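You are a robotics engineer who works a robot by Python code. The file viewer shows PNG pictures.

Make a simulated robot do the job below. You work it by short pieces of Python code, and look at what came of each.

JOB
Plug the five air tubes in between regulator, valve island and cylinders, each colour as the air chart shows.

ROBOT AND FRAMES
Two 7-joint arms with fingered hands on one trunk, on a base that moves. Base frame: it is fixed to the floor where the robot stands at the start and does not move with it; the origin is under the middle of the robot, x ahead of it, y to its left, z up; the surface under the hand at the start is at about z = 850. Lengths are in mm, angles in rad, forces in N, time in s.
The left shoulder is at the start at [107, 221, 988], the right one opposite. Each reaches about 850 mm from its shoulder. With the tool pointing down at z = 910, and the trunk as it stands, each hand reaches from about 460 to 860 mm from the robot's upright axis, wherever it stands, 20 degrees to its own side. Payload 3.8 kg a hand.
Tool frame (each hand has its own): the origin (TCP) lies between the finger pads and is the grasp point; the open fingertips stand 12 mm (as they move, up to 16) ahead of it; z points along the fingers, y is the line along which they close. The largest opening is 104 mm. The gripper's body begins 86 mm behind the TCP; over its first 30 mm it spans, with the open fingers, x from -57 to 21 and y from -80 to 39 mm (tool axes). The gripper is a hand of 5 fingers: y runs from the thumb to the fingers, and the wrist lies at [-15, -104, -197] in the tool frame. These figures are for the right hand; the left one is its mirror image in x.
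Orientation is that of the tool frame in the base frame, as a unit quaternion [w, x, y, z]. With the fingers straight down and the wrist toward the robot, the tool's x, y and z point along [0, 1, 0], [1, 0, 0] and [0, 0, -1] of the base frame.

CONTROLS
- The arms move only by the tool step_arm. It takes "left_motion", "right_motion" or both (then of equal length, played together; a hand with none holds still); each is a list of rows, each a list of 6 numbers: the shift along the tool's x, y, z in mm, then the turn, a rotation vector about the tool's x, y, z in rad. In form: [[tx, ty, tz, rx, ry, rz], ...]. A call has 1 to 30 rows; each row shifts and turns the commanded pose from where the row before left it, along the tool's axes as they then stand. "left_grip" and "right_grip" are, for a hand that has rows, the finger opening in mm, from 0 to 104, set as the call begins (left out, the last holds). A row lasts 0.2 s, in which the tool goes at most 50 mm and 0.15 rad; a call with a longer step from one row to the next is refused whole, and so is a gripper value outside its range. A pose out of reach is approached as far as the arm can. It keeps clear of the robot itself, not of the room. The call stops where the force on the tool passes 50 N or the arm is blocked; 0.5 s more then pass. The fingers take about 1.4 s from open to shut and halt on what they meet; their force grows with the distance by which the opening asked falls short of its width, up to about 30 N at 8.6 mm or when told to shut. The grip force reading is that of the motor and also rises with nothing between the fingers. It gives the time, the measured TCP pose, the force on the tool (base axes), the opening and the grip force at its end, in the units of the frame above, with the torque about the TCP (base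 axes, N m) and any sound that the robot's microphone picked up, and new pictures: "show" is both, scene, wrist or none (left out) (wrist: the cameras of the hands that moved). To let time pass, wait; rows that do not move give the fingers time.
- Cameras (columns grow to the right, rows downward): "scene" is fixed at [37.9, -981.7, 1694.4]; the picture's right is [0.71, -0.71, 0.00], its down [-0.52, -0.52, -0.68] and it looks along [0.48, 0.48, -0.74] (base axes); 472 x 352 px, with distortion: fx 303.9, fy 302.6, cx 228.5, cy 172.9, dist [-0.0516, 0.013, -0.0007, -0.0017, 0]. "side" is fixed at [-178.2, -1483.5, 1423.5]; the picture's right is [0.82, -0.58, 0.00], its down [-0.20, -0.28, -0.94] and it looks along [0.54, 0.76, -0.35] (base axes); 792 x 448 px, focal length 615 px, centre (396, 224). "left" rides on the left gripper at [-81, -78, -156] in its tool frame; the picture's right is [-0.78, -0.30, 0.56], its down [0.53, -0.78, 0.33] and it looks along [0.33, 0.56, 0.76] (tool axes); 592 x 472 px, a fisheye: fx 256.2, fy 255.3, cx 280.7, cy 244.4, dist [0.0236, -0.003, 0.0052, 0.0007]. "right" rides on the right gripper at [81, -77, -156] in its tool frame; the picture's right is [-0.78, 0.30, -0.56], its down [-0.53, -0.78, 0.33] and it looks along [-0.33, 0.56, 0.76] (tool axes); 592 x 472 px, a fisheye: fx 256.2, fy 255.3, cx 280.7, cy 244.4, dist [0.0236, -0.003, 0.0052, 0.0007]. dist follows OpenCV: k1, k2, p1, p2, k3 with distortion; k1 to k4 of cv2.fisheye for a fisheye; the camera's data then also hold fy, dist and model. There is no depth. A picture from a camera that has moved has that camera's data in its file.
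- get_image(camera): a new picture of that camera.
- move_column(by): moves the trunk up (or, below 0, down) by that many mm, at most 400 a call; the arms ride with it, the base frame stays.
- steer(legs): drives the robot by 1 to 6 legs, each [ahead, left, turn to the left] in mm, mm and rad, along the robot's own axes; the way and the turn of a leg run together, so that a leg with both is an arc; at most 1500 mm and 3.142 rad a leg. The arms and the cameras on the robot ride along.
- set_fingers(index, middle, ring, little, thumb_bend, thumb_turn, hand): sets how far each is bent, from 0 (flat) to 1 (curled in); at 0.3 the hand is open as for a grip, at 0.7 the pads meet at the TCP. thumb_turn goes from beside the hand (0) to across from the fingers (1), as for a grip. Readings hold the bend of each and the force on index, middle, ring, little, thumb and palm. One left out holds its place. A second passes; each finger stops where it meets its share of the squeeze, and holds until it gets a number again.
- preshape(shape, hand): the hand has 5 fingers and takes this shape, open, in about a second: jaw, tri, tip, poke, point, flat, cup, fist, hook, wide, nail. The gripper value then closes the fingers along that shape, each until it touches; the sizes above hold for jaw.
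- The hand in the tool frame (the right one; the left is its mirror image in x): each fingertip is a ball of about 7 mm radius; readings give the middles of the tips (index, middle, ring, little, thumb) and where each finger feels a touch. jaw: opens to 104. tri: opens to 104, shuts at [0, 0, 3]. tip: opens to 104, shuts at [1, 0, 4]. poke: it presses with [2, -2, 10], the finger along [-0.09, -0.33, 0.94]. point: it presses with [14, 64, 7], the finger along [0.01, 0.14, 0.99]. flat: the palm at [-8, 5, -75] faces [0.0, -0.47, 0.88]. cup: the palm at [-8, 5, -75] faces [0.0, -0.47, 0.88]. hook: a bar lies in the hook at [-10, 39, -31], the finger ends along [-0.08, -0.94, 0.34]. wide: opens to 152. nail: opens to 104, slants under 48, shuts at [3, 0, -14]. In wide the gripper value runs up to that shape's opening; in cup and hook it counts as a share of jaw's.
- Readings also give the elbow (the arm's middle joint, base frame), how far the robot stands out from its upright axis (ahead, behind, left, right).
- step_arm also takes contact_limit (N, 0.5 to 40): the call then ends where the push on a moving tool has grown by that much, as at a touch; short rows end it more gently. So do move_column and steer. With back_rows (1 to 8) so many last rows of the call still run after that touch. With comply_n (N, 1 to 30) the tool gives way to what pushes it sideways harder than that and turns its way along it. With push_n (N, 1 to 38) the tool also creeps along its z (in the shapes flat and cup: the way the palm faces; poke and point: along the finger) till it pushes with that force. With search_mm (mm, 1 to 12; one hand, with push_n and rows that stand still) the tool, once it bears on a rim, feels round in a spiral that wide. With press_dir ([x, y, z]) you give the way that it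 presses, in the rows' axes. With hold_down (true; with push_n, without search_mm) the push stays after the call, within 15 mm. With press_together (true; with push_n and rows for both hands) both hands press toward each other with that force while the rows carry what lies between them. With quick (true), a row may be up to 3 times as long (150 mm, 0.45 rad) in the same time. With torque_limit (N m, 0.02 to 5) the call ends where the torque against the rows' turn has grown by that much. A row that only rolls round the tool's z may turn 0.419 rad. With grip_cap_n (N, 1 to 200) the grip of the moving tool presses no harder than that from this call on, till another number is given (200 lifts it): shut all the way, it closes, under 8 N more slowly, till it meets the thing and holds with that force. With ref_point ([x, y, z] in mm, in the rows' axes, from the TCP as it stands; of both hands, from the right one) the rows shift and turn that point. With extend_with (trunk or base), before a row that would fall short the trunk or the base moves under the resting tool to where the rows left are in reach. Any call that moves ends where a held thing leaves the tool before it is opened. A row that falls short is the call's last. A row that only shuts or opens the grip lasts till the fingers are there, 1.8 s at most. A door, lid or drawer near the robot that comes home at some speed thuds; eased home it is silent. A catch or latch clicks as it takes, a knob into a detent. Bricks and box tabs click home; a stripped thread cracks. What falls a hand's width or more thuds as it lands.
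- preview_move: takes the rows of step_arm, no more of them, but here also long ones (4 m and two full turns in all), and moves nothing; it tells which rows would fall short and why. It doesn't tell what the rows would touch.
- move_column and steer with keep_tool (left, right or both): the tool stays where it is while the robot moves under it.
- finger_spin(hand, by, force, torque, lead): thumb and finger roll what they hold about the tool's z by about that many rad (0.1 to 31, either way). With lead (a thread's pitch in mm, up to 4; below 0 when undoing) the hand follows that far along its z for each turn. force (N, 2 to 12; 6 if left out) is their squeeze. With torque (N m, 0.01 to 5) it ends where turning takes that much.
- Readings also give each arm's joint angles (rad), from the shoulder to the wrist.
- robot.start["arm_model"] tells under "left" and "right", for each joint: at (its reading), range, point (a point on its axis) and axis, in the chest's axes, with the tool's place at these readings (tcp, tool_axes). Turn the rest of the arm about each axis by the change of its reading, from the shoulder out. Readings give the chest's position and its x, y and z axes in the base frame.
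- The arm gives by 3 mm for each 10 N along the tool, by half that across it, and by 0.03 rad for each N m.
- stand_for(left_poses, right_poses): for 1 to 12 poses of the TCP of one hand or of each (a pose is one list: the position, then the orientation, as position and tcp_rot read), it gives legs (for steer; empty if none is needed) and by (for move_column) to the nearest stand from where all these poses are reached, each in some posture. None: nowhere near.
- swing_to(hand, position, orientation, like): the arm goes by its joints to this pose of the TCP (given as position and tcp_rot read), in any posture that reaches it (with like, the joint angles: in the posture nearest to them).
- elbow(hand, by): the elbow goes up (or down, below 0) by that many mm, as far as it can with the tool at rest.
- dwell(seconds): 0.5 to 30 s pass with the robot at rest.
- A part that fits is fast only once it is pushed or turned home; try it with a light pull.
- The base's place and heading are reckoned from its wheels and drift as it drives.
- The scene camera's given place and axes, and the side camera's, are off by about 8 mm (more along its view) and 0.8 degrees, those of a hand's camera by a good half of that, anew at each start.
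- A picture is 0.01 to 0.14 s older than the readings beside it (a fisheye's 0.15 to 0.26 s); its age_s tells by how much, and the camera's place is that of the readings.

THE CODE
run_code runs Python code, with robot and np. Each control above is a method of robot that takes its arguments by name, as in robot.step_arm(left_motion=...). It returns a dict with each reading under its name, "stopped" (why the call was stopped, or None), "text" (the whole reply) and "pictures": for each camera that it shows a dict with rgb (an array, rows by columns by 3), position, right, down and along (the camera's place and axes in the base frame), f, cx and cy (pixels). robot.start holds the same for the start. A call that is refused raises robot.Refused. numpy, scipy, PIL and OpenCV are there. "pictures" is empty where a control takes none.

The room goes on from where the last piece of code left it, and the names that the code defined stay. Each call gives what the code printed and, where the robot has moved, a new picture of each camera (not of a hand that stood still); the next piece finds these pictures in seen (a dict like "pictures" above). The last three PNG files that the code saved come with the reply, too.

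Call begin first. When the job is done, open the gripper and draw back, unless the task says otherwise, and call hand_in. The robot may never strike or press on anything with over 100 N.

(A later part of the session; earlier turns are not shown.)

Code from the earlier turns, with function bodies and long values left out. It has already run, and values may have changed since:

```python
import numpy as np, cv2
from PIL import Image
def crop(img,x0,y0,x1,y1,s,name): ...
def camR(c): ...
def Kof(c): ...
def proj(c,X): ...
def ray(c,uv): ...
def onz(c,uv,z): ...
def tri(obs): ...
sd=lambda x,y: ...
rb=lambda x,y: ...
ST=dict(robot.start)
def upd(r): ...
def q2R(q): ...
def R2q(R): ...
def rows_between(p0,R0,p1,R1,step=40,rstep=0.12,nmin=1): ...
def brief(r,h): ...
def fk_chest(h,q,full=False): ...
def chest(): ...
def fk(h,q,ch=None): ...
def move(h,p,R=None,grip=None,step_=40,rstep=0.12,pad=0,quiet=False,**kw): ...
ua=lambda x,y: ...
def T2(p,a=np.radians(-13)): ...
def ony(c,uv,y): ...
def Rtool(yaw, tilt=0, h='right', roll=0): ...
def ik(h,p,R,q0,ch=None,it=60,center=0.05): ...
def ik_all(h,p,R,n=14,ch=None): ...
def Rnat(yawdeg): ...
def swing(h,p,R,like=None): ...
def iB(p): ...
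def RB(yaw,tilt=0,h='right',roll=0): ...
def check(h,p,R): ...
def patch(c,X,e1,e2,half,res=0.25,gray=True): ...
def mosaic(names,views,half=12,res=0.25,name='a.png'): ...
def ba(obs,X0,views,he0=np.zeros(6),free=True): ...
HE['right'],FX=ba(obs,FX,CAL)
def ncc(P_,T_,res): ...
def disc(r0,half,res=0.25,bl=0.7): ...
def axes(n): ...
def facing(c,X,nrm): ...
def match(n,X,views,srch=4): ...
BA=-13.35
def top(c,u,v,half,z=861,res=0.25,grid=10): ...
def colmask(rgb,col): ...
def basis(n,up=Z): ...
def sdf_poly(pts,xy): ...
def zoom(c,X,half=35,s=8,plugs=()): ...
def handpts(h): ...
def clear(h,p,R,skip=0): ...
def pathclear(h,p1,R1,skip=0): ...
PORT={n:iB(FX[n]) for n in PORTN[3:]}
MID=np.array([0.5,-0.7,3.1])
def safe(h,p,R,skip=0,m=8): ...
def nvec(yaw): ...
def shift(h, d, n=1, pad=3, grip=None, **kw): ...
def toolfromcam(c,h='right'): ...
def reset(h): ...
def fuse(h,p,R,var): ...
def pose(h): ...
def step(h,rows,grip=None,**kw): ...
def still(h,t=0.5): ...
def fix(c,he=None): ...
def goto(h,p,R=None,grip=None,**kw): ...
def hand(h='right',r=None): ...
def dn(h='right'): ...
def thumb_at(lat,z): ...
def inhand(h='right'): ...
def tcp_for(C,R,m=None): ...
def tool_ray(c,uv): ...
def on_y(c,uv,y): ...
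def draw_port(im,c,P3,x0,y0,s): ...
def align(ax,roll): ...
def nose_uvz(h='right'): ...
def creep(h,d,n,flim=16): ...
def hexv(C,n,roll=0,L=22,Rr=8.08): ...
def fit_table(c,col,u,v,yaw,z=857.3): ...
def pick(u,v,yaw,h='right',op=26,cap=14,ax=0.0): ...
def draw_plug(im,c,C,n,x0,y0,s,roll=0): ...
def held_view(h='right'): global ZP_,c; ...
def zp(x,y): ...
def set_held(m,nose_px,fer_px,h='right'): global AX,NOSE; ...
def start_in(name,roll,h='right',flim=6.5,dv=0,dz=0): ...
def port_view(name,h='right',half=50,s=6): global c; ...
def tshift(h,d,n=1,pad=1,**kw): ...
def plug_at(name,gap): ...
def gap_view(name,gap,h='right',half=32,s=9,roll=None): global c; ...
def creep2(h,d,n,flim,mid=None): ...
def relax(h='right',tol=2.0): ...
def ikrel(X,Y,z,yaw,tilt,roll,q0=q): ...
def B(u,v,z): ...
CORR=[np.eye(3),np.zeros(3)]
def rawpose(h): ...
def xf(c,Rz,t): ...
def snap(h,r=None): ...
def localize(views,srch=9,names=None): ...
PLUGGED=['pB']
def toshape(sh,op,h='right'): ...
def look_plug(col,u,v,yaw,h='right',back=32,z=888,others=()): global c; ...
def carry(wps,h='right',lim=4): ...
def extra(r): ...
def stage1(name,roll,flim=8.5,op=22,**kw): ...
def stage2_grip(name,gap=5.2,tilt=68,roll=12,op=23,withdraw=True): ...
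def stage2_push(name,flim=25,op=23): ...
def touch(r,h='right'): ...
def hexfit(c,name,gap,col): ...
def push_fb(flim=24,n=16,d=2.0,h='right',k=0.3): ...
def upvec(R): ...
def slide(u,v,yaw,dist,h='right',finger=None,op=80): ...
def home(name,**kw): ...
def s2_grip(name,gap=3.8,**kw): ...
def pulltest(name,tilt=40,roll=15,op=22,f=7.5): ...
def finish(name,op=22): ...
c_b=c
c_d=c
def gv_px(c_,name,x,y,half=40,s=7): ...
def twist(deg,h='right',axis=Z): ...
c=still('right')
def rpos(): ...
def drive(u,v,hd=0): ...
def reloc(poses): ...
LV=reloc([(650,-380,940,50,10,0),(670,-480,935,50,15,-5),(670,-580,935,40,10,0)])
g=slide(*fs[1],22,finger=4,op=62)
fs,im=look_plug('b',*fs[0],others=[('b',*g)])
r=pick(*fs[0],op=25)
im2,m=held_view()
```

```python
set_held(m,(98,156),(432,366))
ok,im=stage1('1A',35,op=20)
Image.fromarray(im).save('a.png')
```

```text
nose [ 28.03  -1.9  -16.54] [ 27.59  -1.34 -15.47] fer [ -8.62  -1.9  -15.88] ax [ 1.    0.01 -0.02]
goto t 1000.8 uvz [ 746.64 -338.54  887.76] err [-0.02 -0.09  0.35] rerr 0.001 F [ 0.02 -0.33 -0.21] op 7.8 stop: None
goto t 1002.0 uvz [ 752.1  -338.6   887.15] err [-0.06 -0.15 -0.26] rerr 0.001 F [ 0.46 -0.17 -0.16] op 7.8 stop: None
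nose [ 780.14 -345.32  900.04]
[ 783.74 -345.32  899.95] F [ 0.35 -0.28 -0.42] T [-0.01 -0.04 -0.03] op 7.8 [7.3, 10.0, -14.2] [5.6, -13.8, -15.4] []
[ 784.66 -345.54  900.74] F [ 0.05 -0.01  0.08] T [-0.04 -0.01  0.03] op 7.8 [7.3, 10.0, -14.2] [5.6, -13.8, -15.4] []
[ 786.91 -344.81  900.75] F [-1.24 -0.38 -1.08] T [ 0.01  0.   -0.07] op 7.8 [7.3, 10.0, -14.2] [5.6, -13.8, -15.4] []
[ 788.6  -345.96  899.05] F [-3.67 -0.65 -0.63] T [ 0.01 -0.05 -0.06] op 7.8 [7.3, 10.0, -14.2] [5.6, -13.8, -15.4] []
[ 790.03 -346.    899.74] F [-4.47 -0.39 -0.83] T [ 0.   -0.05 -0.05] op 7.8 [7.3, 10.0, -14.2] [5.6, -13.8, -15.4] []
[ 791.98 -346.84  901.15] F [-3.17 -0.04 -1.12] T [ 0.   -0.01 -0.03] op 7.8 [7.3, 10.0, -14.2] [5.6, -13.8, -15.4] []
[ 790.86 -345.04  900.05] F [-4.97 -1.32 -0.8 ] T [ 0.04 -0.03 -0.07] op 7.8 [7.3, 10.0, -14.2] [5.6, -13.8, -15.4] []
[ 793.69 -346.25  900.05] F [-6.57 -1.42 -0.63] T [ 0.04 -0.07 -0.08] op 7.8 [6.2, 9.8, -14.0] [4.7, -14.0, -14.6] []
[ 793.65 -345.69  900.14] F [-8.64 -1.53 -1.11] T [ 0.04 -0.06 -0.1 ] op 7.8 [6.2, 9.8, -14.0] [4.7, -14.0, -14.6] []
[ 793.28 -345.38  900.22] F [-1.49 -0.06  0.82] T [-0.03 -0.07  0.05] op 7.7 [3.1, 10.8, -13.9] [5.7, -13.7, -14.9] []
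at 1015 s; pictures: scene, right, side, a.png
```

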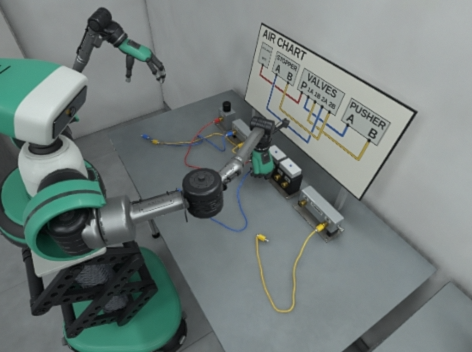

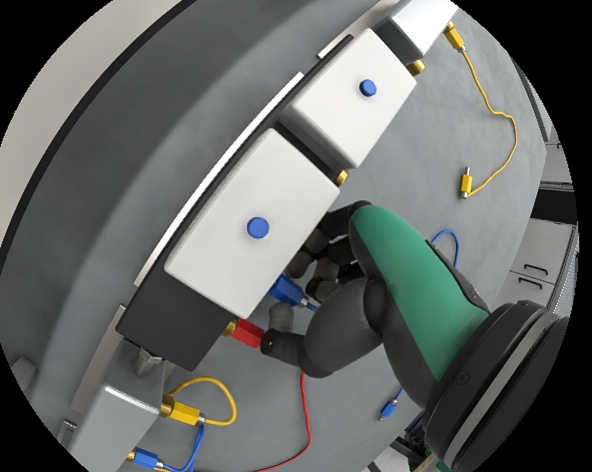

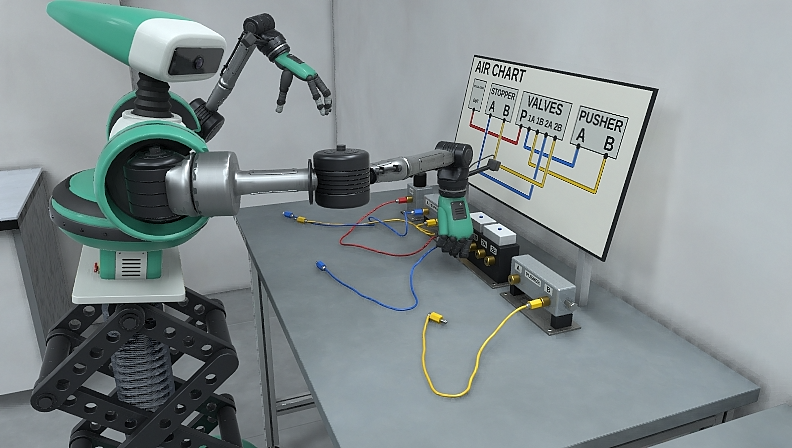

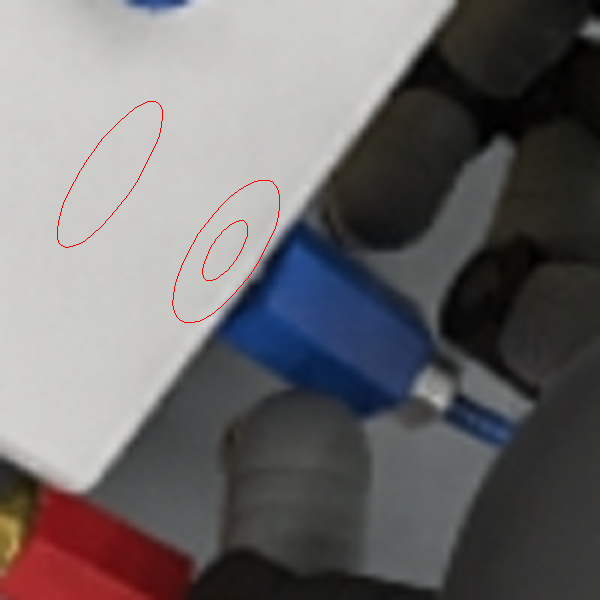

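```python
def s2_grip(name,gap=4.7,tilt=67,roll=14,op=19,withdraw=True,z=899.7,dv=0):
    Pt=PORT[name]
    if withdraw:
        r=tshift('right',(-3,0,-28),n=3,contact_limit=4)
        if r['stopped']: print(r['stopped']); return False,gap_view(name,gap,half=50,s=5)
        shift('right',(-30,0,25),n=2,pad=0)
        R=RB(0,45,roll=15); p=B(715,Pt[1],970); safe('right',p,R); goto('right',p,R)
    toshape('tip',op)
    R=RB(0,tilt,roll=roll); C=B(786.6-gap-22-6.5,Pt[1]+dv,z); p=C-R@(MID+[0.4,-0.6,0.5]); up=upvec(R)
    safe('right',p+up*28,R,skip=3); goto('right',p+up*28,R); still('right'); goto('right',p+up*22,R); still('right'); print(ST['right_joint angles'],ST['right_elbow'])
    r=goto('right',p,R,step_=4,contact_limit=3.5); b=gap_view(name,gap,half=50,s=5)
    if r['stopped']: hand('right',r); return False,b
    for k in range(3):
        r=step('right',[[0]*6]*10,grip=0,grip_cap_n=10); hand('right',r); t=np.array(r['right_fingertips']); tc=touch(r)
        if tc is None or tc[0] is None or tc[4] is None: step('right',[[0]*6]*4,grip=18); return False,b
        dx=(tc[0][0]-t[0][0]+tc[4][0]-t[4][0])/2; print('dx',dx)
        if abs(dx)<1.3 and min(r['right_finger forces'][0],r['right_finger forces'][4])>3.3: return True,np.hstack([b,gap_view(name,gap,half=50,s=5)])
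        step('right',[[0]*6]*4,grip=16); tshift('right',(np.clip(dx*1.1,-2,2),0,0),pad=2)
    return False,np.hstack([b,gap_view(name,gap,half=50,s=5)])
snapped=lambda r: any('snap' in l for l in extra(r))
def home(name,**kw):
    ok,im=s2_grip(name,**kw)
    if not ok: print('GRIP NOT OK'); return False,im
    r=push_fb(flim=18.5)
    for k in range(2):
        if snapped(r) or r['stopped']: break
        ff=r['right_finger forces']
        if ff[0]-ff[4]>2.5: r=twist(-4)
        if not snapped(r): r=push_fb(flim=22+4*k,n=4,d=1.5)
    if not snapped(r):
        print('NO SNAP'); return False,np.hstack([im,gap_view(name,None,half=50,s=5)])
    return True,np.hstack([im[:,500:],finish(name)])
ok,im=home('1A')
Image.fromarray(im).save('a.png')
```

```text
goto t 1020.1 uvz [ 715.07 -345.11  970.29] err [0.07 0.42 0.29] rerr 0.002 F [-0.11  0.37  0.09] op 20.2 stop: None
goto t 1026.1 uvz [ 749.98 -354.14  927.32] err [ 0.25 -0.43  0.2 ] rerr 0.002 F [ 0.14 -0.09  0.  ] op 16.8 stop: None
goto t 1027.3 uvz [ 749.47 -352.64  921.34] err [-0.26 -0.39  0.05] rerr 0.002 F [-0.1   0.05 -0.12] op 16.8 stop: None
[1.822, 0.389, -2.037, 1.735, -2.557, 1.646, 0.497] [316.9, -640.1, 1148.7]
goto t 1029.6 uvz [ 749.75 -347.1   899.81] err [ 0.02 -0.17 -0.13] rerr 0.001 F [ 0.63  0.65 -0.04] op 16.8 stop: None
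op 0.0 gf 5.1 ff [5.5, 0.0, 0.1, 0.0, 5.9, 0.1] tips [0.7, 9.2, 5.1] [-8.0, -3.3, -53.2] [-0.3, -9.9, 4.8] F [-1.77  0.23  0.52]
    right_touch: [[0.7, 3.6, 5.6], -, -, -, [-0.8, -5.3, 7.2]]
    stops so far: 1
dx -0.25
[ 753.55 -347.25  898.98] F [-5.02  0.48  0.71] op 0.0 [1.9 9.1 4.9] [-0.7 -9.8  4.2] 6.5 8.1 []
[ 753.17 -344.8   899.15] F [-7.66  0.52  1.77] op 0.0 [1.  7.5 5.2] [-2.4 -9.2  3.9] 11.0 12.9 []
[ 753.05 -346.    900.97] F [-9.56  0.38  3.01] op 0.0 [1.2 5.9 4.1] [ -4.6 -10.    2.8] 12.9 12.9 []
[ 755.97 -347.52  904.64] F [-10.39  -1.29   5.27] op 0.0 [2.  4.  4.1] [ 1.8 -4.5  2.8] 10.7 7.9 []
[ 756.26 -347.45  904.84] F [-15.16  -1.14   4.47] op 0.0 [2.  4.  4.1] [ 1.8 -4.5  2.8] 12.6 8.3 []
[ 756.18 -347.88  905.34] F [-18.34  -1.48   3.45] op 0.0 [2.  4.  4.1] [ 0.4 -5.5  2.7] 14.6 9.1 []
twist [-16.16  -0.1    4.95] [9.9, 0.0, 0.1, 0.0, 11.7, 0.0] []
[ 757.2  -347.93  904.22] F [-18.03  -0.36   5.35] op 0.0 [1.  5.2 4.6] [-1.3 -4.   2.2] 11.2 12.6 []
[ 759.26 -345.4   905.71] F [-18.22   0.57   8.21] op 0.0 [1.4 5.1 5.3] [-3.6 -3.8  2.3] 7.3 18.0 []
[ 758.63 -347.45  907.68] F [-19.06   0.79   7.67] op 0.0 [1.  6.2 5. ] [-5.1 -3.   1.3] 5.9 19.2 []
[ 759.79 -345.15  907.51] F [-19.94   0.74   7.37] op 0.0 [1.  6.2 5. ] [-5.4 -3.2  1. ] 5.7 20.0 []
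[ 771.23 -346.54  911.82] F [-6.15  0.12  7.27] op 0.0 [3.3 4.3 4.6] [-0.5 -3.4  1.9] 0.1 0.0 []
Traceback (most recent call last):
  File "code91", line 34, in <module>
    ok,im=home('1A')
          ~~~~^^^^^^
  File "code91", line 30, in home
    if not snapped(r): r=push_fb(flim=22+4*k,n=4,d=1.5)
                         ~~~~~~~^^^^^^^^^^^^^^^^^^^^^^^
  File "code69", line 6, in push_fb
    r=shift(h,(d,lat[0],lat[1]),pad=3); Fm=iB(r[h+'_mean force']); p,R=rawpose(h); t=np.array(r[h+'_fingertips'])
                                              ~^^^^^^^^^^^^^^^^^
KeyError: 'right_mean force'
at 1047 s; pictures: scene, right, side
```

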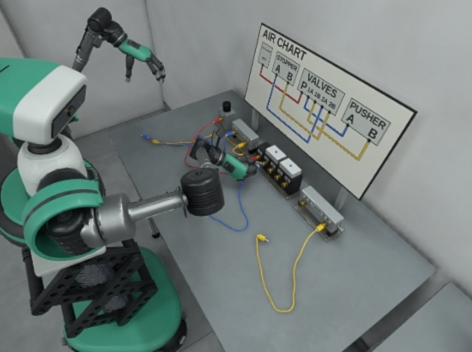

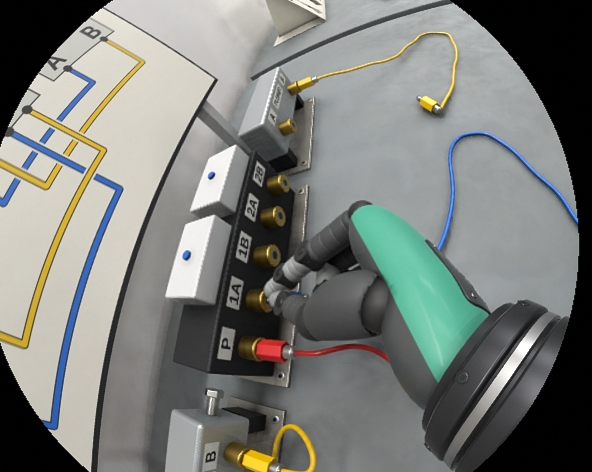

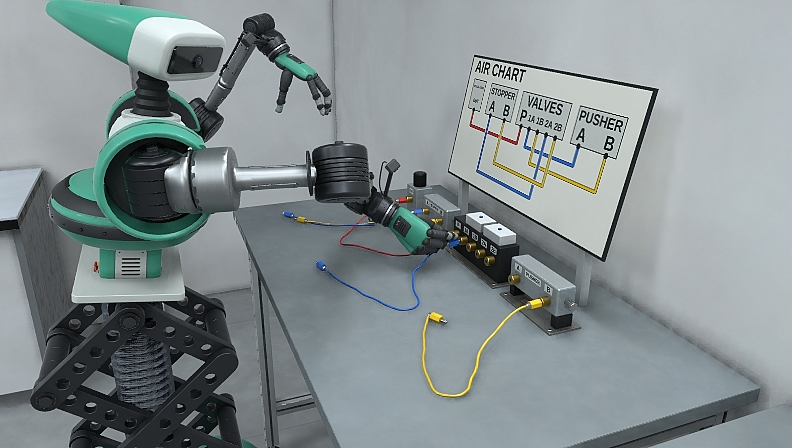

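```python
print(ST['stopped']); r=upd(robot.dwell(seconds=.5)); hand('right',r); reset('right')
shift('right',(-3,0,14),n=2,pad=1); step('right',[[0]*6]*5,grip=20); shift('right',(-15,0,20),n=2,pad=1)
def three_views(name,gap=5):
    global c_b,c_d
    R=RB(0,15,roll=20); p=B(735,PORT[name][1]+10,955); safe('right',p,R); goto('right',p,R)
    b=gap_view(name,gap,half=40,s=7); c_b=c
    R=RB(-8,35,roll=-18); p=B(740,PORT[name][1]-65,950); safe('right',p,R)
    R=RB(0,30,roll=50); p=B(735,PORT[name][1]-5,955); safe('right',p,R); goto('right',p,R)
    d=gap_view(name,gap,half=40,s=7); c_d=c
    return np.hstack([b,d])
R=RB(0,15,roll=20); p=B(735,PORT['1A'][1]+10,955); safe('right',p,R); goto('right',p,R)
b=gap_view('1A',5,half=40,s=7); c_b=c
R=RB(25,25,roll=-20); p=B(740,PORT['1A'][1]-40,955); safe('right',p,R); goto('right',p,R)
d=gap_view('1A',5,half=40,s=7); c_d=c
Image.fromarray(np.hstack([b,d])).save('a.png')
```

```text
stopped in row 1 (right hand): the held thing left the tool; the commanded pose is now the measured one
op 0.0 gf 10.3 ff [0.1, 0.0, 0.0, 0.0, 0.0, 0.0] tips [5.3, 3.6, 3.7] [-9.2, -2.3, -58.4] [-0.5, -1.5, 2.7] F [-1.53  0.55  3.13]
    stops so far: 1
goto t 1052.6 uvz [ 735.23 -335.34  955.03] err [0.23 0.19 0.03] rerr 0.001 F [ 0.19 -0.39  0.2 ] op 19.5 stop: None
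goto t 1054.9 uvz [ 739.89 -385.4   955.15] err [-0.11  0.13  0.15] rerr 0.001 F [-0.42 -0.02 -0.02] op 19.5 stop: None
at 1055 s; pictures: scene, right, side, a.png
```

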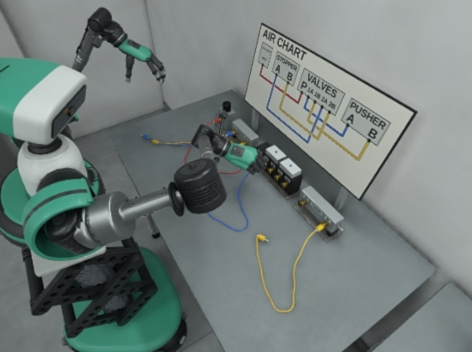

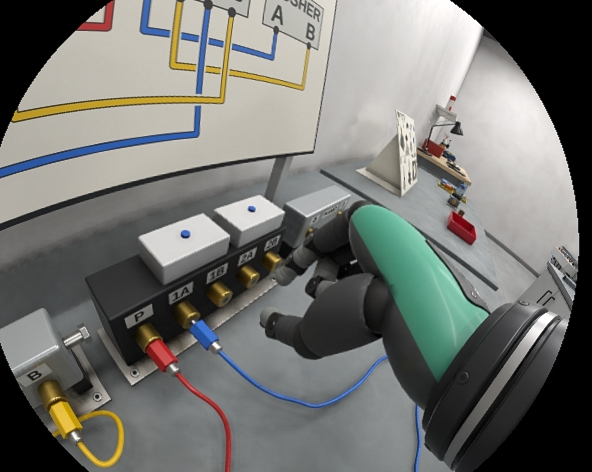

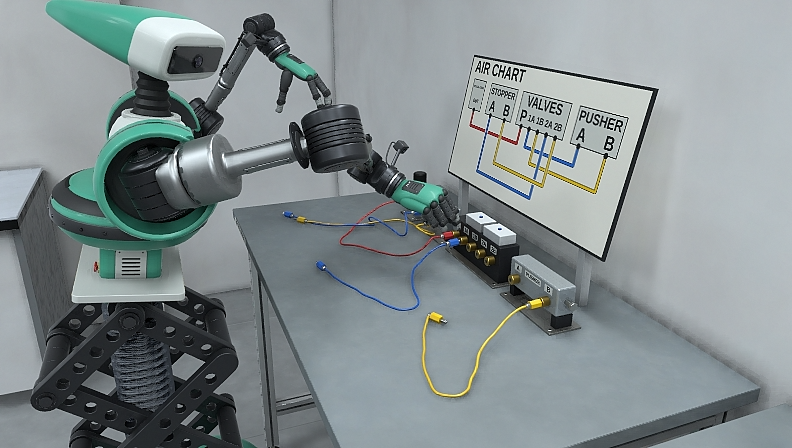

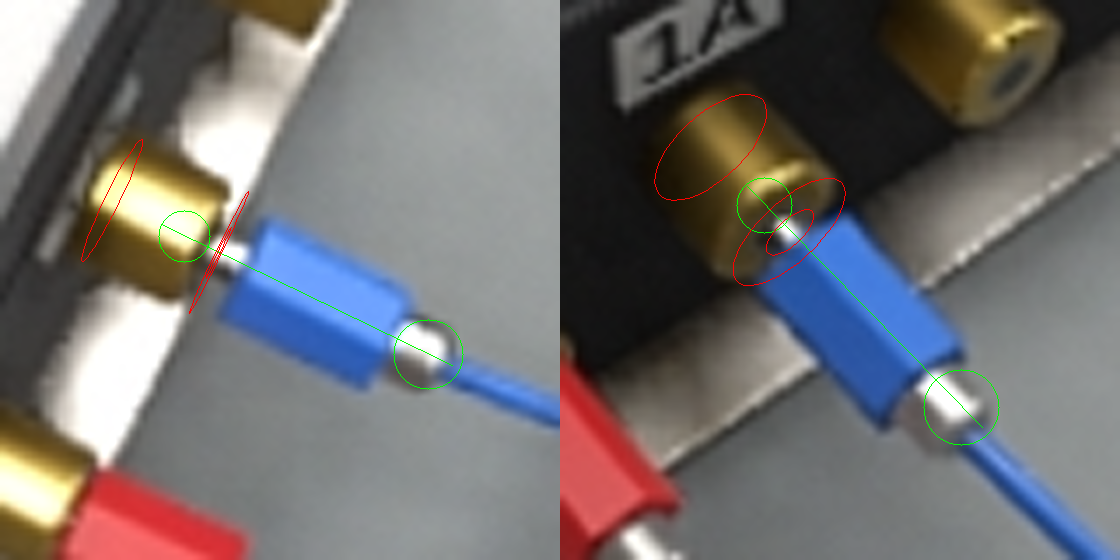

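```python
px={'fb':gv_px(c_b,'1A',418,352),'fd':gv_px(c_d,'1A',385,410),'pb':gv_px(c_b,'1A',203,243),'pd':gv_px(c_d,'1A',222,213)}
def show_():
    for k in 'fp':
        X,e=tri([(fix(c_b),px[k+'b']),(fix(c_d),px[k+'d'])]); print(k,iB(X),e)
show_()
PLUGGED.append('1A')
EX=[c_b,c_d]
for u,v,z,yaw,tilt,roll in [(735,-420,955,0,15,20),(735,-520,955,0,15,20),(720,-470,950,0,45,10)]:
    p,R=B(u,v,z),RB(yaw,tilt,roll=roll); safe('right',p,R); goto('right',p,R); EX.append(still('right'))
localize(EX,srch=5); PLUGGED.remove('1A'); show_()
ims=[]
for c_,nm in((c_b,'1A'),(EX[2],'2A'),(EX[3],'pA')):
    cf=fix(c_); b,o=zoom(cf,B(780,PORT[nm][1],900.5),30,8); draw_port(b,cf,PORT[nm],*o); ims.append(b)
Image.fromarray(np.hstack(ims)).save('a.png')
```

```text
f [ 757.   -345.04  898.22] [array([-0.3,  0.2]), array([ 0.4, -0. ])]
p [ 788.77 -345.79  901.91] [array([ 0.2, -0.1]), array([-0.2,  0. ])]
goto t 1057.4 uvz [ 735.13 -420.27  954.84] err [ 0.13 -0.27 -0.16] rerr 0.003 F [-0.6   0.67 -0.18] op 19.5 stop: None
goto t 1059.1 uvz [ 735.18 -520.45  955.25] err [ 0.18 -0.45  0.25] rerr 0.001 F [ 0.44 -0.5  -0.02] op 19.5 stop: None
goto t 1061.4 uvz [ 720.11 -470.41  950.13] err [ 0.11 -0.41  0.13] rerr 0.001 F [ 0.1  -0.02  0.12] op 19.5 stop: None
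n 33 x [-0.93 -0.64  0.58 -0.16] rms 0.65
n 33 x [ 0.   -0.    0.   -0.16] rms 0.65
n 33 x [-0.    0.    0.   -0.16] rms 0.65
['1B', '2A', '2B', 'l1A', 'l1B', 'l2A', 'l2B', 'lP', 'led1', 'led2', 'lpA', 'psL', 'psR', 'ssR', 'vsL', 'vsR']
f [ 755.85 -346.16  898.22] [array([-0.3,  0.2]), array([ 0.4, -0. ])]
p [ 787.62 -346.72  901.91] [array([ 0.2, -0.1]), array([-0.2,  0. ])]
at 1062 s; pictures: scene, right, side, a.png
```

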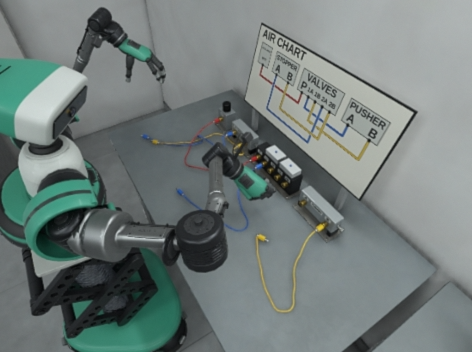

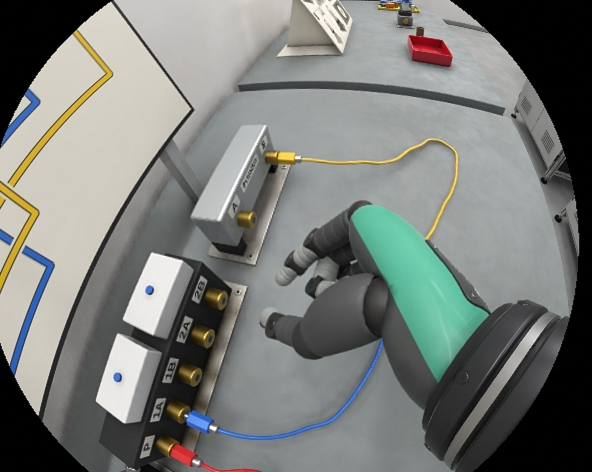

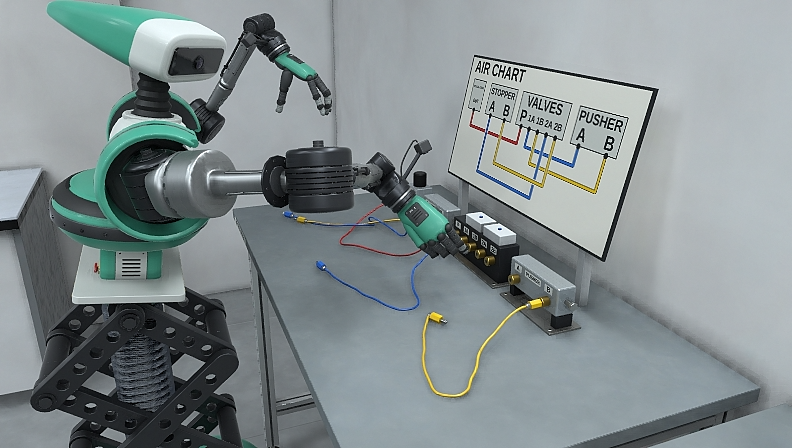

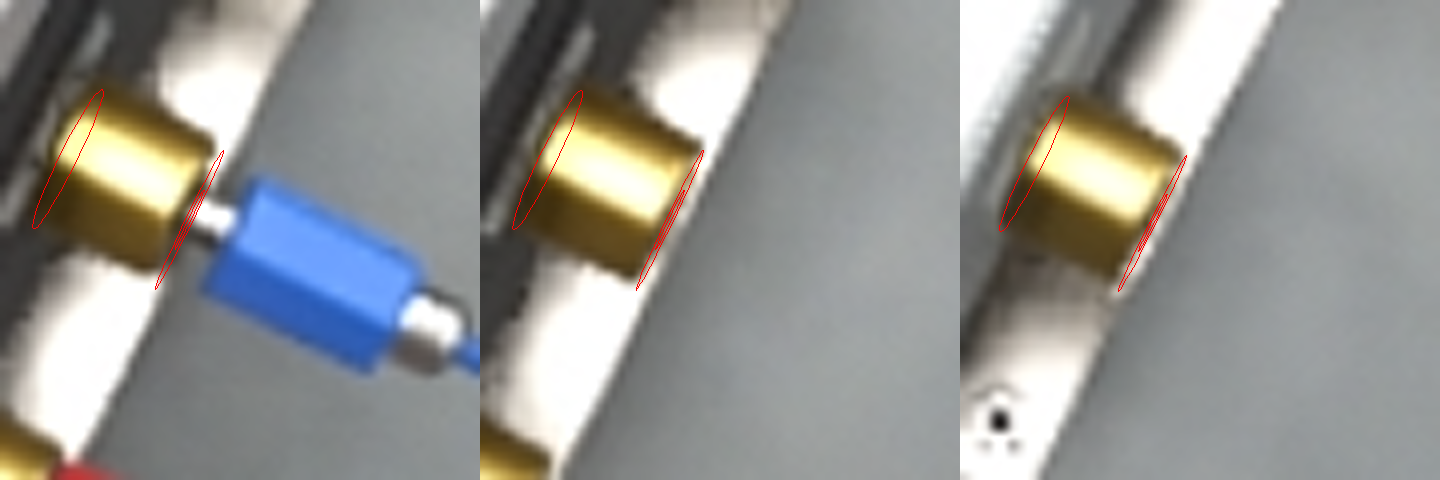

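```python
def mf(r,h='right'): return iB(r.get(h+'_mean force',r[h+'_wrist_force']))
def push_fb(flim=24,n=16,d=2.0,h='right',k=0.3):
    Fm=np.zeros(3)
    for i in range(n):
        lat=np.clip(k*np.where(np.abs(Fm[1:])>0.9,Fm[1:],0),-.5,.5)
        r=shift(h,(d,lat[0],lat[1]),pad=3); Fm=mf(r); p,R=rawpose(h); t=np.array(r[h+'_fingertips']); w=np.linalg.norm(t[0]-t[4])
        print(iB(p+R@(t[0]+t[4])/2),'F',Fm,'w %.1f'%w,'dx %.1f'%(t[0][0]-t[4][0]),r[h+'_finger forces'][0],r[h+'_finger forces'][4],extra(r))
        if not extra(r) and (np.linalg.norm(Fm[1:])>3.6 or w<16): r['stopped']='riding up'; print('RIDING UP'); break
        if r['stopped'] or np.linalg.norm(Fm)>flim or extra(r): break
    return r
def s2_grip(name,ub=755.0,tilt=67,roll=14,op=19,withdraw=True,z=899.2,dv=0,gap=5):
    Pt=PORT[name]
    if withdraw:
        r=tshift('right',(-3,0,-28),n=3,contact_limit=4)
        if r['stopped']: print(r['stopped']); return False,gap_view(name,gap,half=50,s=5)
        shift('right',(-30,0,25),n=2,pad=0)
        R=RB(0,45,roll=15); p=B(715,Pt[1],970); safe('right',p,R); goto('right',p,R)
    toshape('tip',op)
    R=RB(0,tilt,roll=roll); C=B(ub,Pt[1]+dv,z); p=C-R@(MID+[0.4,-0.6,0.5]); up=upvec(R)
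    safe('right',p+up*28,R,skip=3); goto('right',p+up*28,R); still('right'); goto('right',p+up*22,R); still('right'); print(ST['right_joint angles'],ST['right_elbow'])
    r=goto('right',p,R,step_=4,contact_limit=3.5); b=gap_view(name,gap,half=50,s=5)
    if r['stopped']: hand('right',r); return False,b
    for k in range(4):
        r=step('right',[[0]*6]*10,grip=0,grip_cap_n=10); hand('right',r); t=np.array(r['right_fingertips']); tc=touch(r)
        if tc is None or tc[0] is None or tc[4] is None: step('right',[[0]*6]*4,grip=18); return False,b
        r2=upd(robot.dwell(seconds=.5)); tc2=touch(r2); tc=[(np.array(tc[i])+np.array(tc2[i] if tc2 and tc2[i] else tc[i]))/2 for i in(0,4)]
        d=(tc[0]-t[0]+tc[1]-t[4])/2; w=np.linalg.norm(t[0]-t[4]); dw=iB(pose('right')[1]@d); Fu=mf(r2)[0]; print('touch offset',dw,'w %.1f'%w,'Fu %.1f'%Fu)
        du=0
        if w>22.5: du=-2
        elif w<18.2 or (w<19.3 and Fu<-1.3): du=1.5
        if abs(dw[2])<1.2 and du==0 and min(r['right_finger forces'][0],r['right_finger forces'][4])>3.3: return True,np.hstack([b,gap_view(name,gap,half=50,s=5)])
        step('right',[[0]*6]*4,grip=16); shift('right',(du,0,np.clip(dw[2]*1.1,-2,2) if abs(dw[2])>0.7 else 0),pad=2)
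    return False,np.hstack([b,gap_view(name,gap,half=50,s=5)])
R=RB(0,45,roll=15); p=B(715,PORT['1A'][1],965); safe('right',p,R); goto('right',p,R)
ok,im=home('1A',withdraw=False,z=898.8,dv=-0.4)
Image.fromarray(im).save('a.png')
```

```text
goto t 1063.4 uvz [ 714.52 -346.03  965.15] err [-0.48 -0.5   0.15] rerr 0.001 F [ 0.16  0.24 -0.01] op 19.5 stop: None
goto t 1066.4 uvz [ 751.07 -353.7   926.01] err [-0.27  0.4  -0.2 ] rerr 0.002 F [ 0.26  0.29 -0.07] op 19.5 stop: None
goto t 1067.6 uvz [ 751.37 -352.54  920.37] err [ 0.04  0.12 -0.02] rerr 0.001 F [-0.21 -0.09 -0.54] op 19.5 stop: None
[1.778, 0.393, -1.983, 1.716, -2.59, 1.677, 0.466] [315.5, -638.7, 1133.7]
goto t 1069.9 uvz [ 751.14 -347.26  898.66] err [-0.2   0.08 -0.38] rerr 0.001 F [ 0.48 -0.01  0.  ] op 19.5 stop: None
op 2.7 gf 10.5 ff [11.1, 0.0, 0.1, 0.0, 9.0, 0.1] tips [2.4, 7.3, 4.5] [-7.3, -2.1, -59.1] [0.0, -11.7, 3.0] F [-1.57 -1.11  0.15]
    right_touch: [[2.1, 4.3, 6.2], -, -, -, [-1.4, -6.0, 2.8]]
    stops so far: 1
touch offset [ 0.23 -0.94 -1.31] w 19.2 Fu -2.5
op 5.0 gf 9.9 ff [11.1, 0.0, 0.0, 0.1, 9.0, 0.1] tips [1.3, 6.5, 4.6] [-8.6, -2.1, -58.2] [0.0, -10.8, 1.7] F [-2.19 -0.85 -0.02]
    right_touch: [[2.8, 3.3, 5.9], -, -, -, [0.6, -6.6, 2.4]]
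    stops so far: 1
touch offset [ 1.18 -1.    0.58] w 17.6 Fu -2.9
op 6.7 gf 10.3 ff [8.9, 0.1, 0.0, 0.1, 8.0, 0.1] tips [0.3, 7.8, 3.6] [-8.2, -1.6, -57.8] [-1.1, -10.0, 1.9] F [-2.39 -0.11 -0.05]
    right_touch: [[3.5, 4.9, 4.9], -, -, -, [1.4, -5.2, 2.3]]
    stops so far: 1
touch offset [ 1.89 -1.88  2.15] w 17.9 Fu -3.5
op 6.2 gf 4.2 ff [5.7, 0.1, 0.0, 0.1, 6.0, 0.0] tips [0.9, 11.6, 5.0] [-8.9, -3.0, -56.1] [-0.9, -13.0, 4.1] F [-1.33  0.16 -0.04]
    right_touch: [[3.7, 7.9, 4.1], -, -, -, [2.2, -7.2, 3.9]]
    stops so far: 1
touch offset [ 0.81 -1.65  2.48] w 24.7 Fu -1.4
GRIP NOT OK
at 1093 s; pictures: scene, right, side, a.png
```

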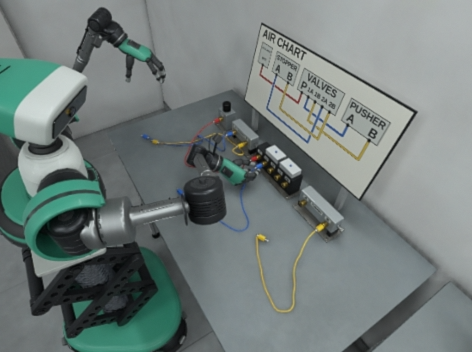

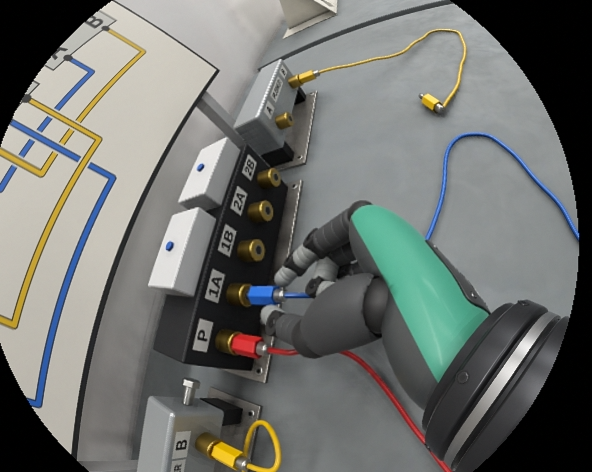

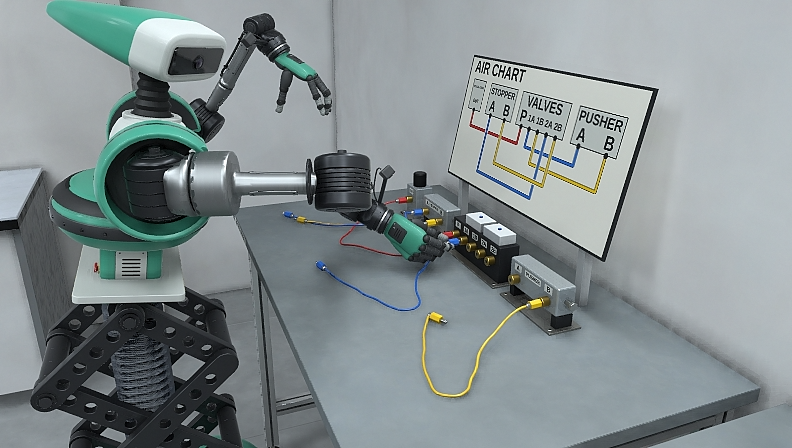

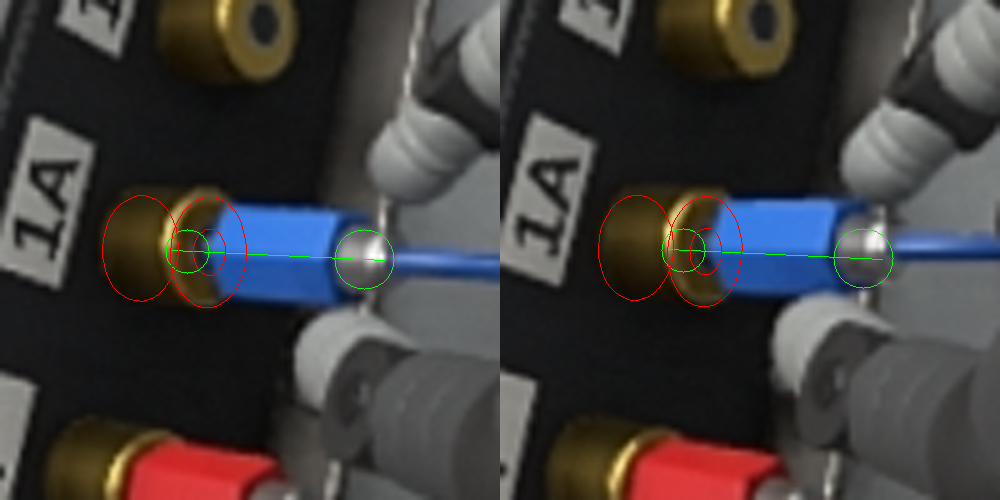

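```python
def pinch_at(name,ub,z,dv=0,R=None):
    R=pose('right')[1] if R is None else R; p=B(ub,PORT[name][1]+dv,z)-R@(MID+[0.4,-0.6,0.5])
    goto('right',p,R,step_=3,grip=17); r=step('right',[[0]*6]*10,grip=0,grip_cap_n=10); hand('right',r); t=np.array(r['right_fingertips']); print('w',np.linalg.norm(t[0]-t[4])); return r
def drive_home(name):
    r=push_fb(flim=18.5)
    for k in range(2):
        if snapped(r) or r['stopped']: break
        ff=r['right_finger forces']
        if ff[0]-ff[4]>2.5: r=twist(-4)
        if not snapped(r): r=push_fb(flim=22+4*k,n=4,d=1.5)
    return r
still('right'); print(iB(pose('right')[0]+pose('right')[1]@MID))
r=pinch_at('1A',754.3,899.6,-0.8); a=gap_view('1A',5,half=50,s=5)
r=drive_home('1A'); b=gap_view('1A',None,half=50,s=5)
Image.fromarray(np.hstack([a,b])).save('a.png')
```

```text
[ 756.96 -346.09  900.57]
goto t 1094.1 uvz [ 750.65 -347.79  899.97] err [ 0.02 -0.07  0.11] rerr 0.000 F [-0.05  0.25  0.26] op 15.5 stop: None
op 0.2 gf 9.9 ff [12.3, 0.0, 0.0, 0.1, 11.0, 0.0] tips [1.1, 7.5, 4.9] [-9.0, -1.5, -59.0] [0.0, -10.9, 3.2] F [-1.64 -0.71  0.56]
    right_touch: [[0.1, 3.9, 6.6], -, -, -, [-0.7, -6.3, 4.3]]
    stops so far: 1
w 18.51107776440907
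[ 754.33 -347.24  900.36] F [-3.32 -1.07  1.28] w 18.5 dx 1.1 12.8 10.9 []
[ 755.36 -347.59  900.07] F [-6.92 -1.6   1.24] w 18.3 dx 1.3 13.8 11.4 []
[ 755.76 -348.01  900.27] F [-8.94 -1.09  1.52] w 18.3 dx 1.3 14.0 11.8 []
[ 756.54 -348.71  902.66] F [-12.33  -1.1    0.52] w 17.8 dx 1.8 12.1 7.5 []
[ 756.27 -348.87  902.45] F [-14.97  -1.8    0.6 ] w 17.8 dx 1.8 13.6 8.1 []
[ 758.25 -348.39  901.74] F [-17.61  -1.51   1.47] w 17.9 dx 3.8 15.0 8.3 []
[ 760.42 -348.32  904.16] F [-16.32  -1.54   2.35] w 18.0 dx 4.3 13.4 8.3 ['heard: snap']
at 1104 s; pictures: scene, right, side, a.png
```

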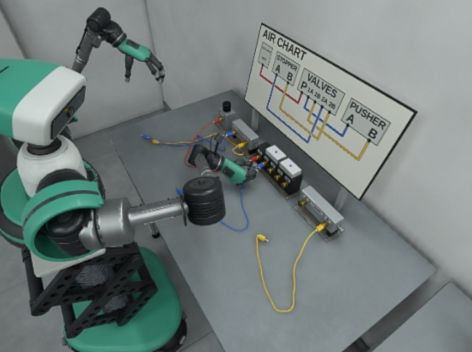

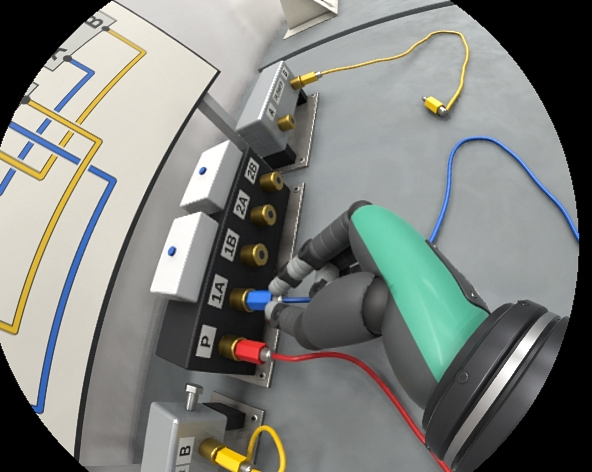

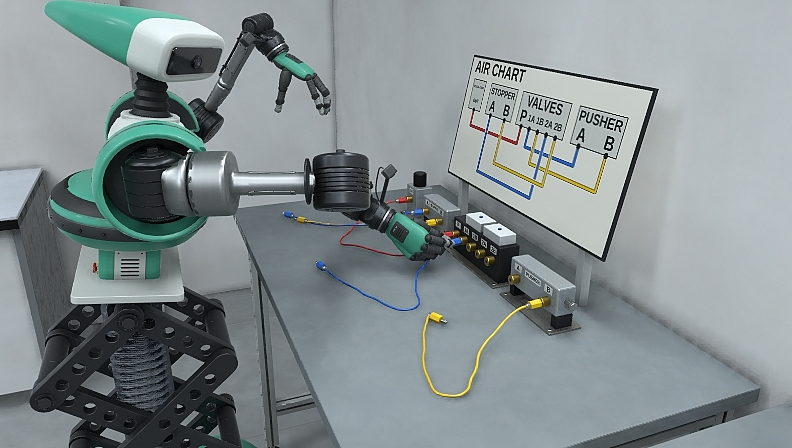

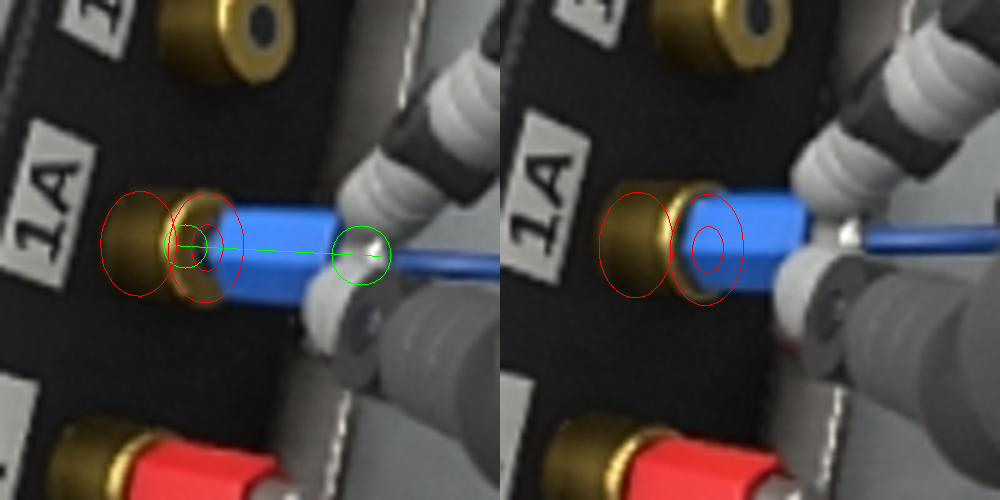

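```python
def finish(name,op=21):
    relax(); step('right',[[0]*6]*5,grip=op); reset('right'); PLUGGED.append(name)
    r=shift('right',iB(upvec(pose('right')[1])*32)+[-2,0,0],n=4,pad=0,contact_limit=4)
    if r['stopped']: print(r['stopped']); return gap_view(name,1,half=50,s=5)
    pulltest(name,roll=22,op=21)
    R=RB(0,15,roll=20); p=B(735,PORT[name][1]+10,955); safe('right',p,R); goto('right',p,R)
    return gap_view(name,1,half=50,s=5)
a=finish('1A')
goto('right',B(640,-400,970),RB(40,0)); toshape('nail',27)
p,R=B(540,-350,960),RB(80); safe('right',p,R); goto('right',p,R); c=still('right')
b=top(c,560,-330,150,z=857,res=.6,grid=20)
Image.fromarray(np.hstack([a,b[:500]])).save('a.png')
```

```text
relax [-5.43 -0.28  2.18]
relax [-1.54 -0.28  2.87]
goto t 1112.4 uvz [ 770.7  -360.47  934.15] err [-0.52  0.33 -0.15] rerr 0.003 F [-0.12  0.31  0.04] op 21.7 stop: None
goto t 1114.9 uvz [ 771.12 -347.84  901.78] err [-0.11 -0.15 -0.06] rerr 0.001 F [-0.4  -0.1  -0.03] op 21.7 stop: None
op 10.0 gf 15.4 ff [14.4, 0.0, 0.0, 0.0, 14.9, 0.0] tips [0.5, 11.1, 3.8] [-8.3, -1.6, -58.0] [0.3, -12.4, 3.7] F [0.35 0.07 0.21]
    right_touch: [[0.4, 7.0, 2.5], -, -, -, [0.0, -6.4, 3.0]]
    stops so far: 1
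[ 773.61 -346.59  899.22] F [2.97 0.42 1.21] op 10.0 [ 0.5 11.1  3.8] [  0.3 -12.4   3.7] 14.1 15.1 []
[ 773.1  -346.32  899.53] F [4.72 0.08 1.26] op 9.9 [ 0.5 11.1  3.8] [  0.9 -12.7   3.2] 14.0 14.2 []
[ 771.52 -347.    899.24] F [7.98 1.01 1.34] op 9.6 [ 0.5 11.1  3.8] [  0.9 -12.7   3.2] 13.5 14.6 []
relax [ 3.01 -0.14  0.32]
relax [-1.07  0.59 -0.14]
goto t 1127.9 uvz [ 734.45 -334.87  955.19] err [-0.55  0.66  0.19] rerr 0.001 F [ 0.08 -0.56  0.42] op 21.2 stop: None
goto t 1130.6 uvz [ 640.04 -400.65  969.74] err [ 0.04 -0.65 -0.26] rerr 0.002 F [-0.01 -0.33  0.14] op 21.2 stop: None
goto t 1136.4 uvz [ 539.46 -350.02  960.  ] err [-0.54 -0.02 -0.  ] rerr 0.001 F [-0.19 -0.06 -0.31] op 27.1 stop: None
at 1137 s; pictures: scene, right, side, a.png
```

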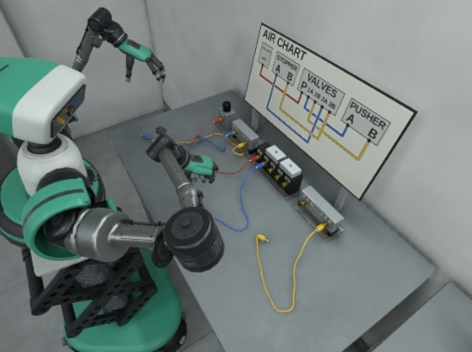

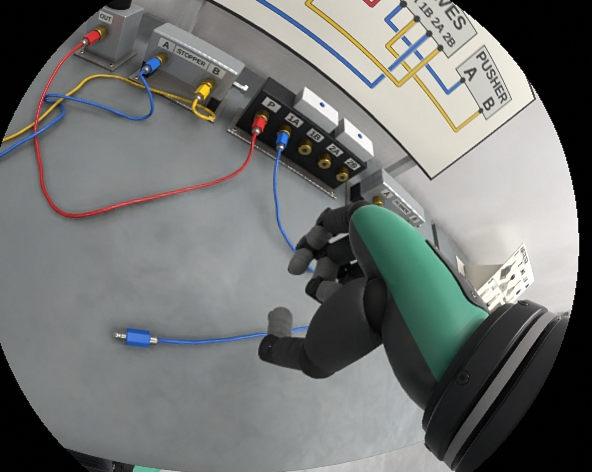

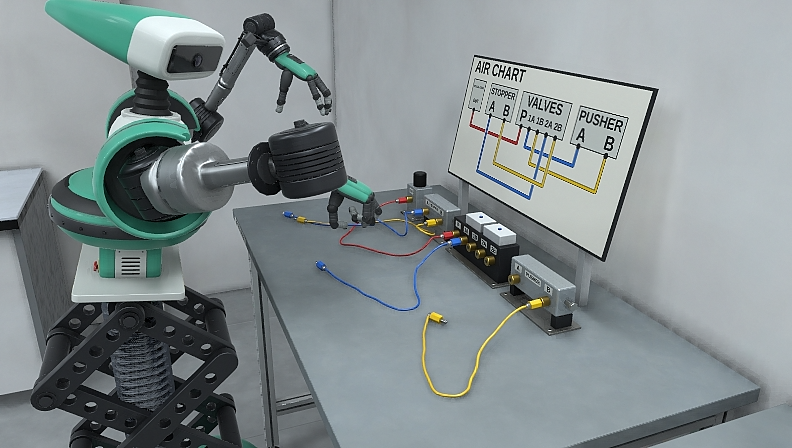

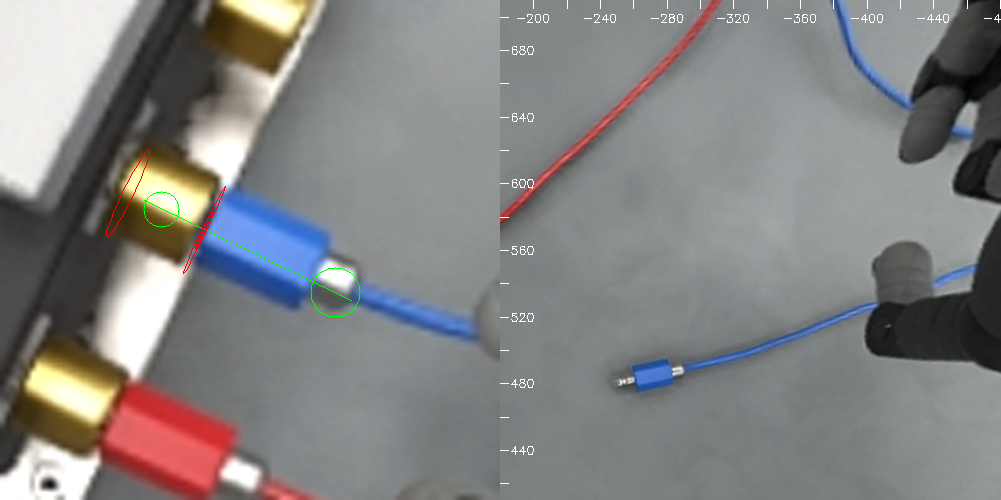

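```python
p,R=B(580,-590,910),RB(10); safe('right',p,R); goto('right',p,R); c=still('right')
Image.fromarray(top(c,640,-560,90,z=857,res=.3,grid=10)).save('a.png')
```

```text
goto t 1140.4 uvz [ 580.08 -589.68  911.04] err [0.08 0.32 1.04] rerr 0.002 F [-0.19 -0.29  0.07] op 27.1 stop: None
at 1141 s; pictures: scene, right, side, a.png
```

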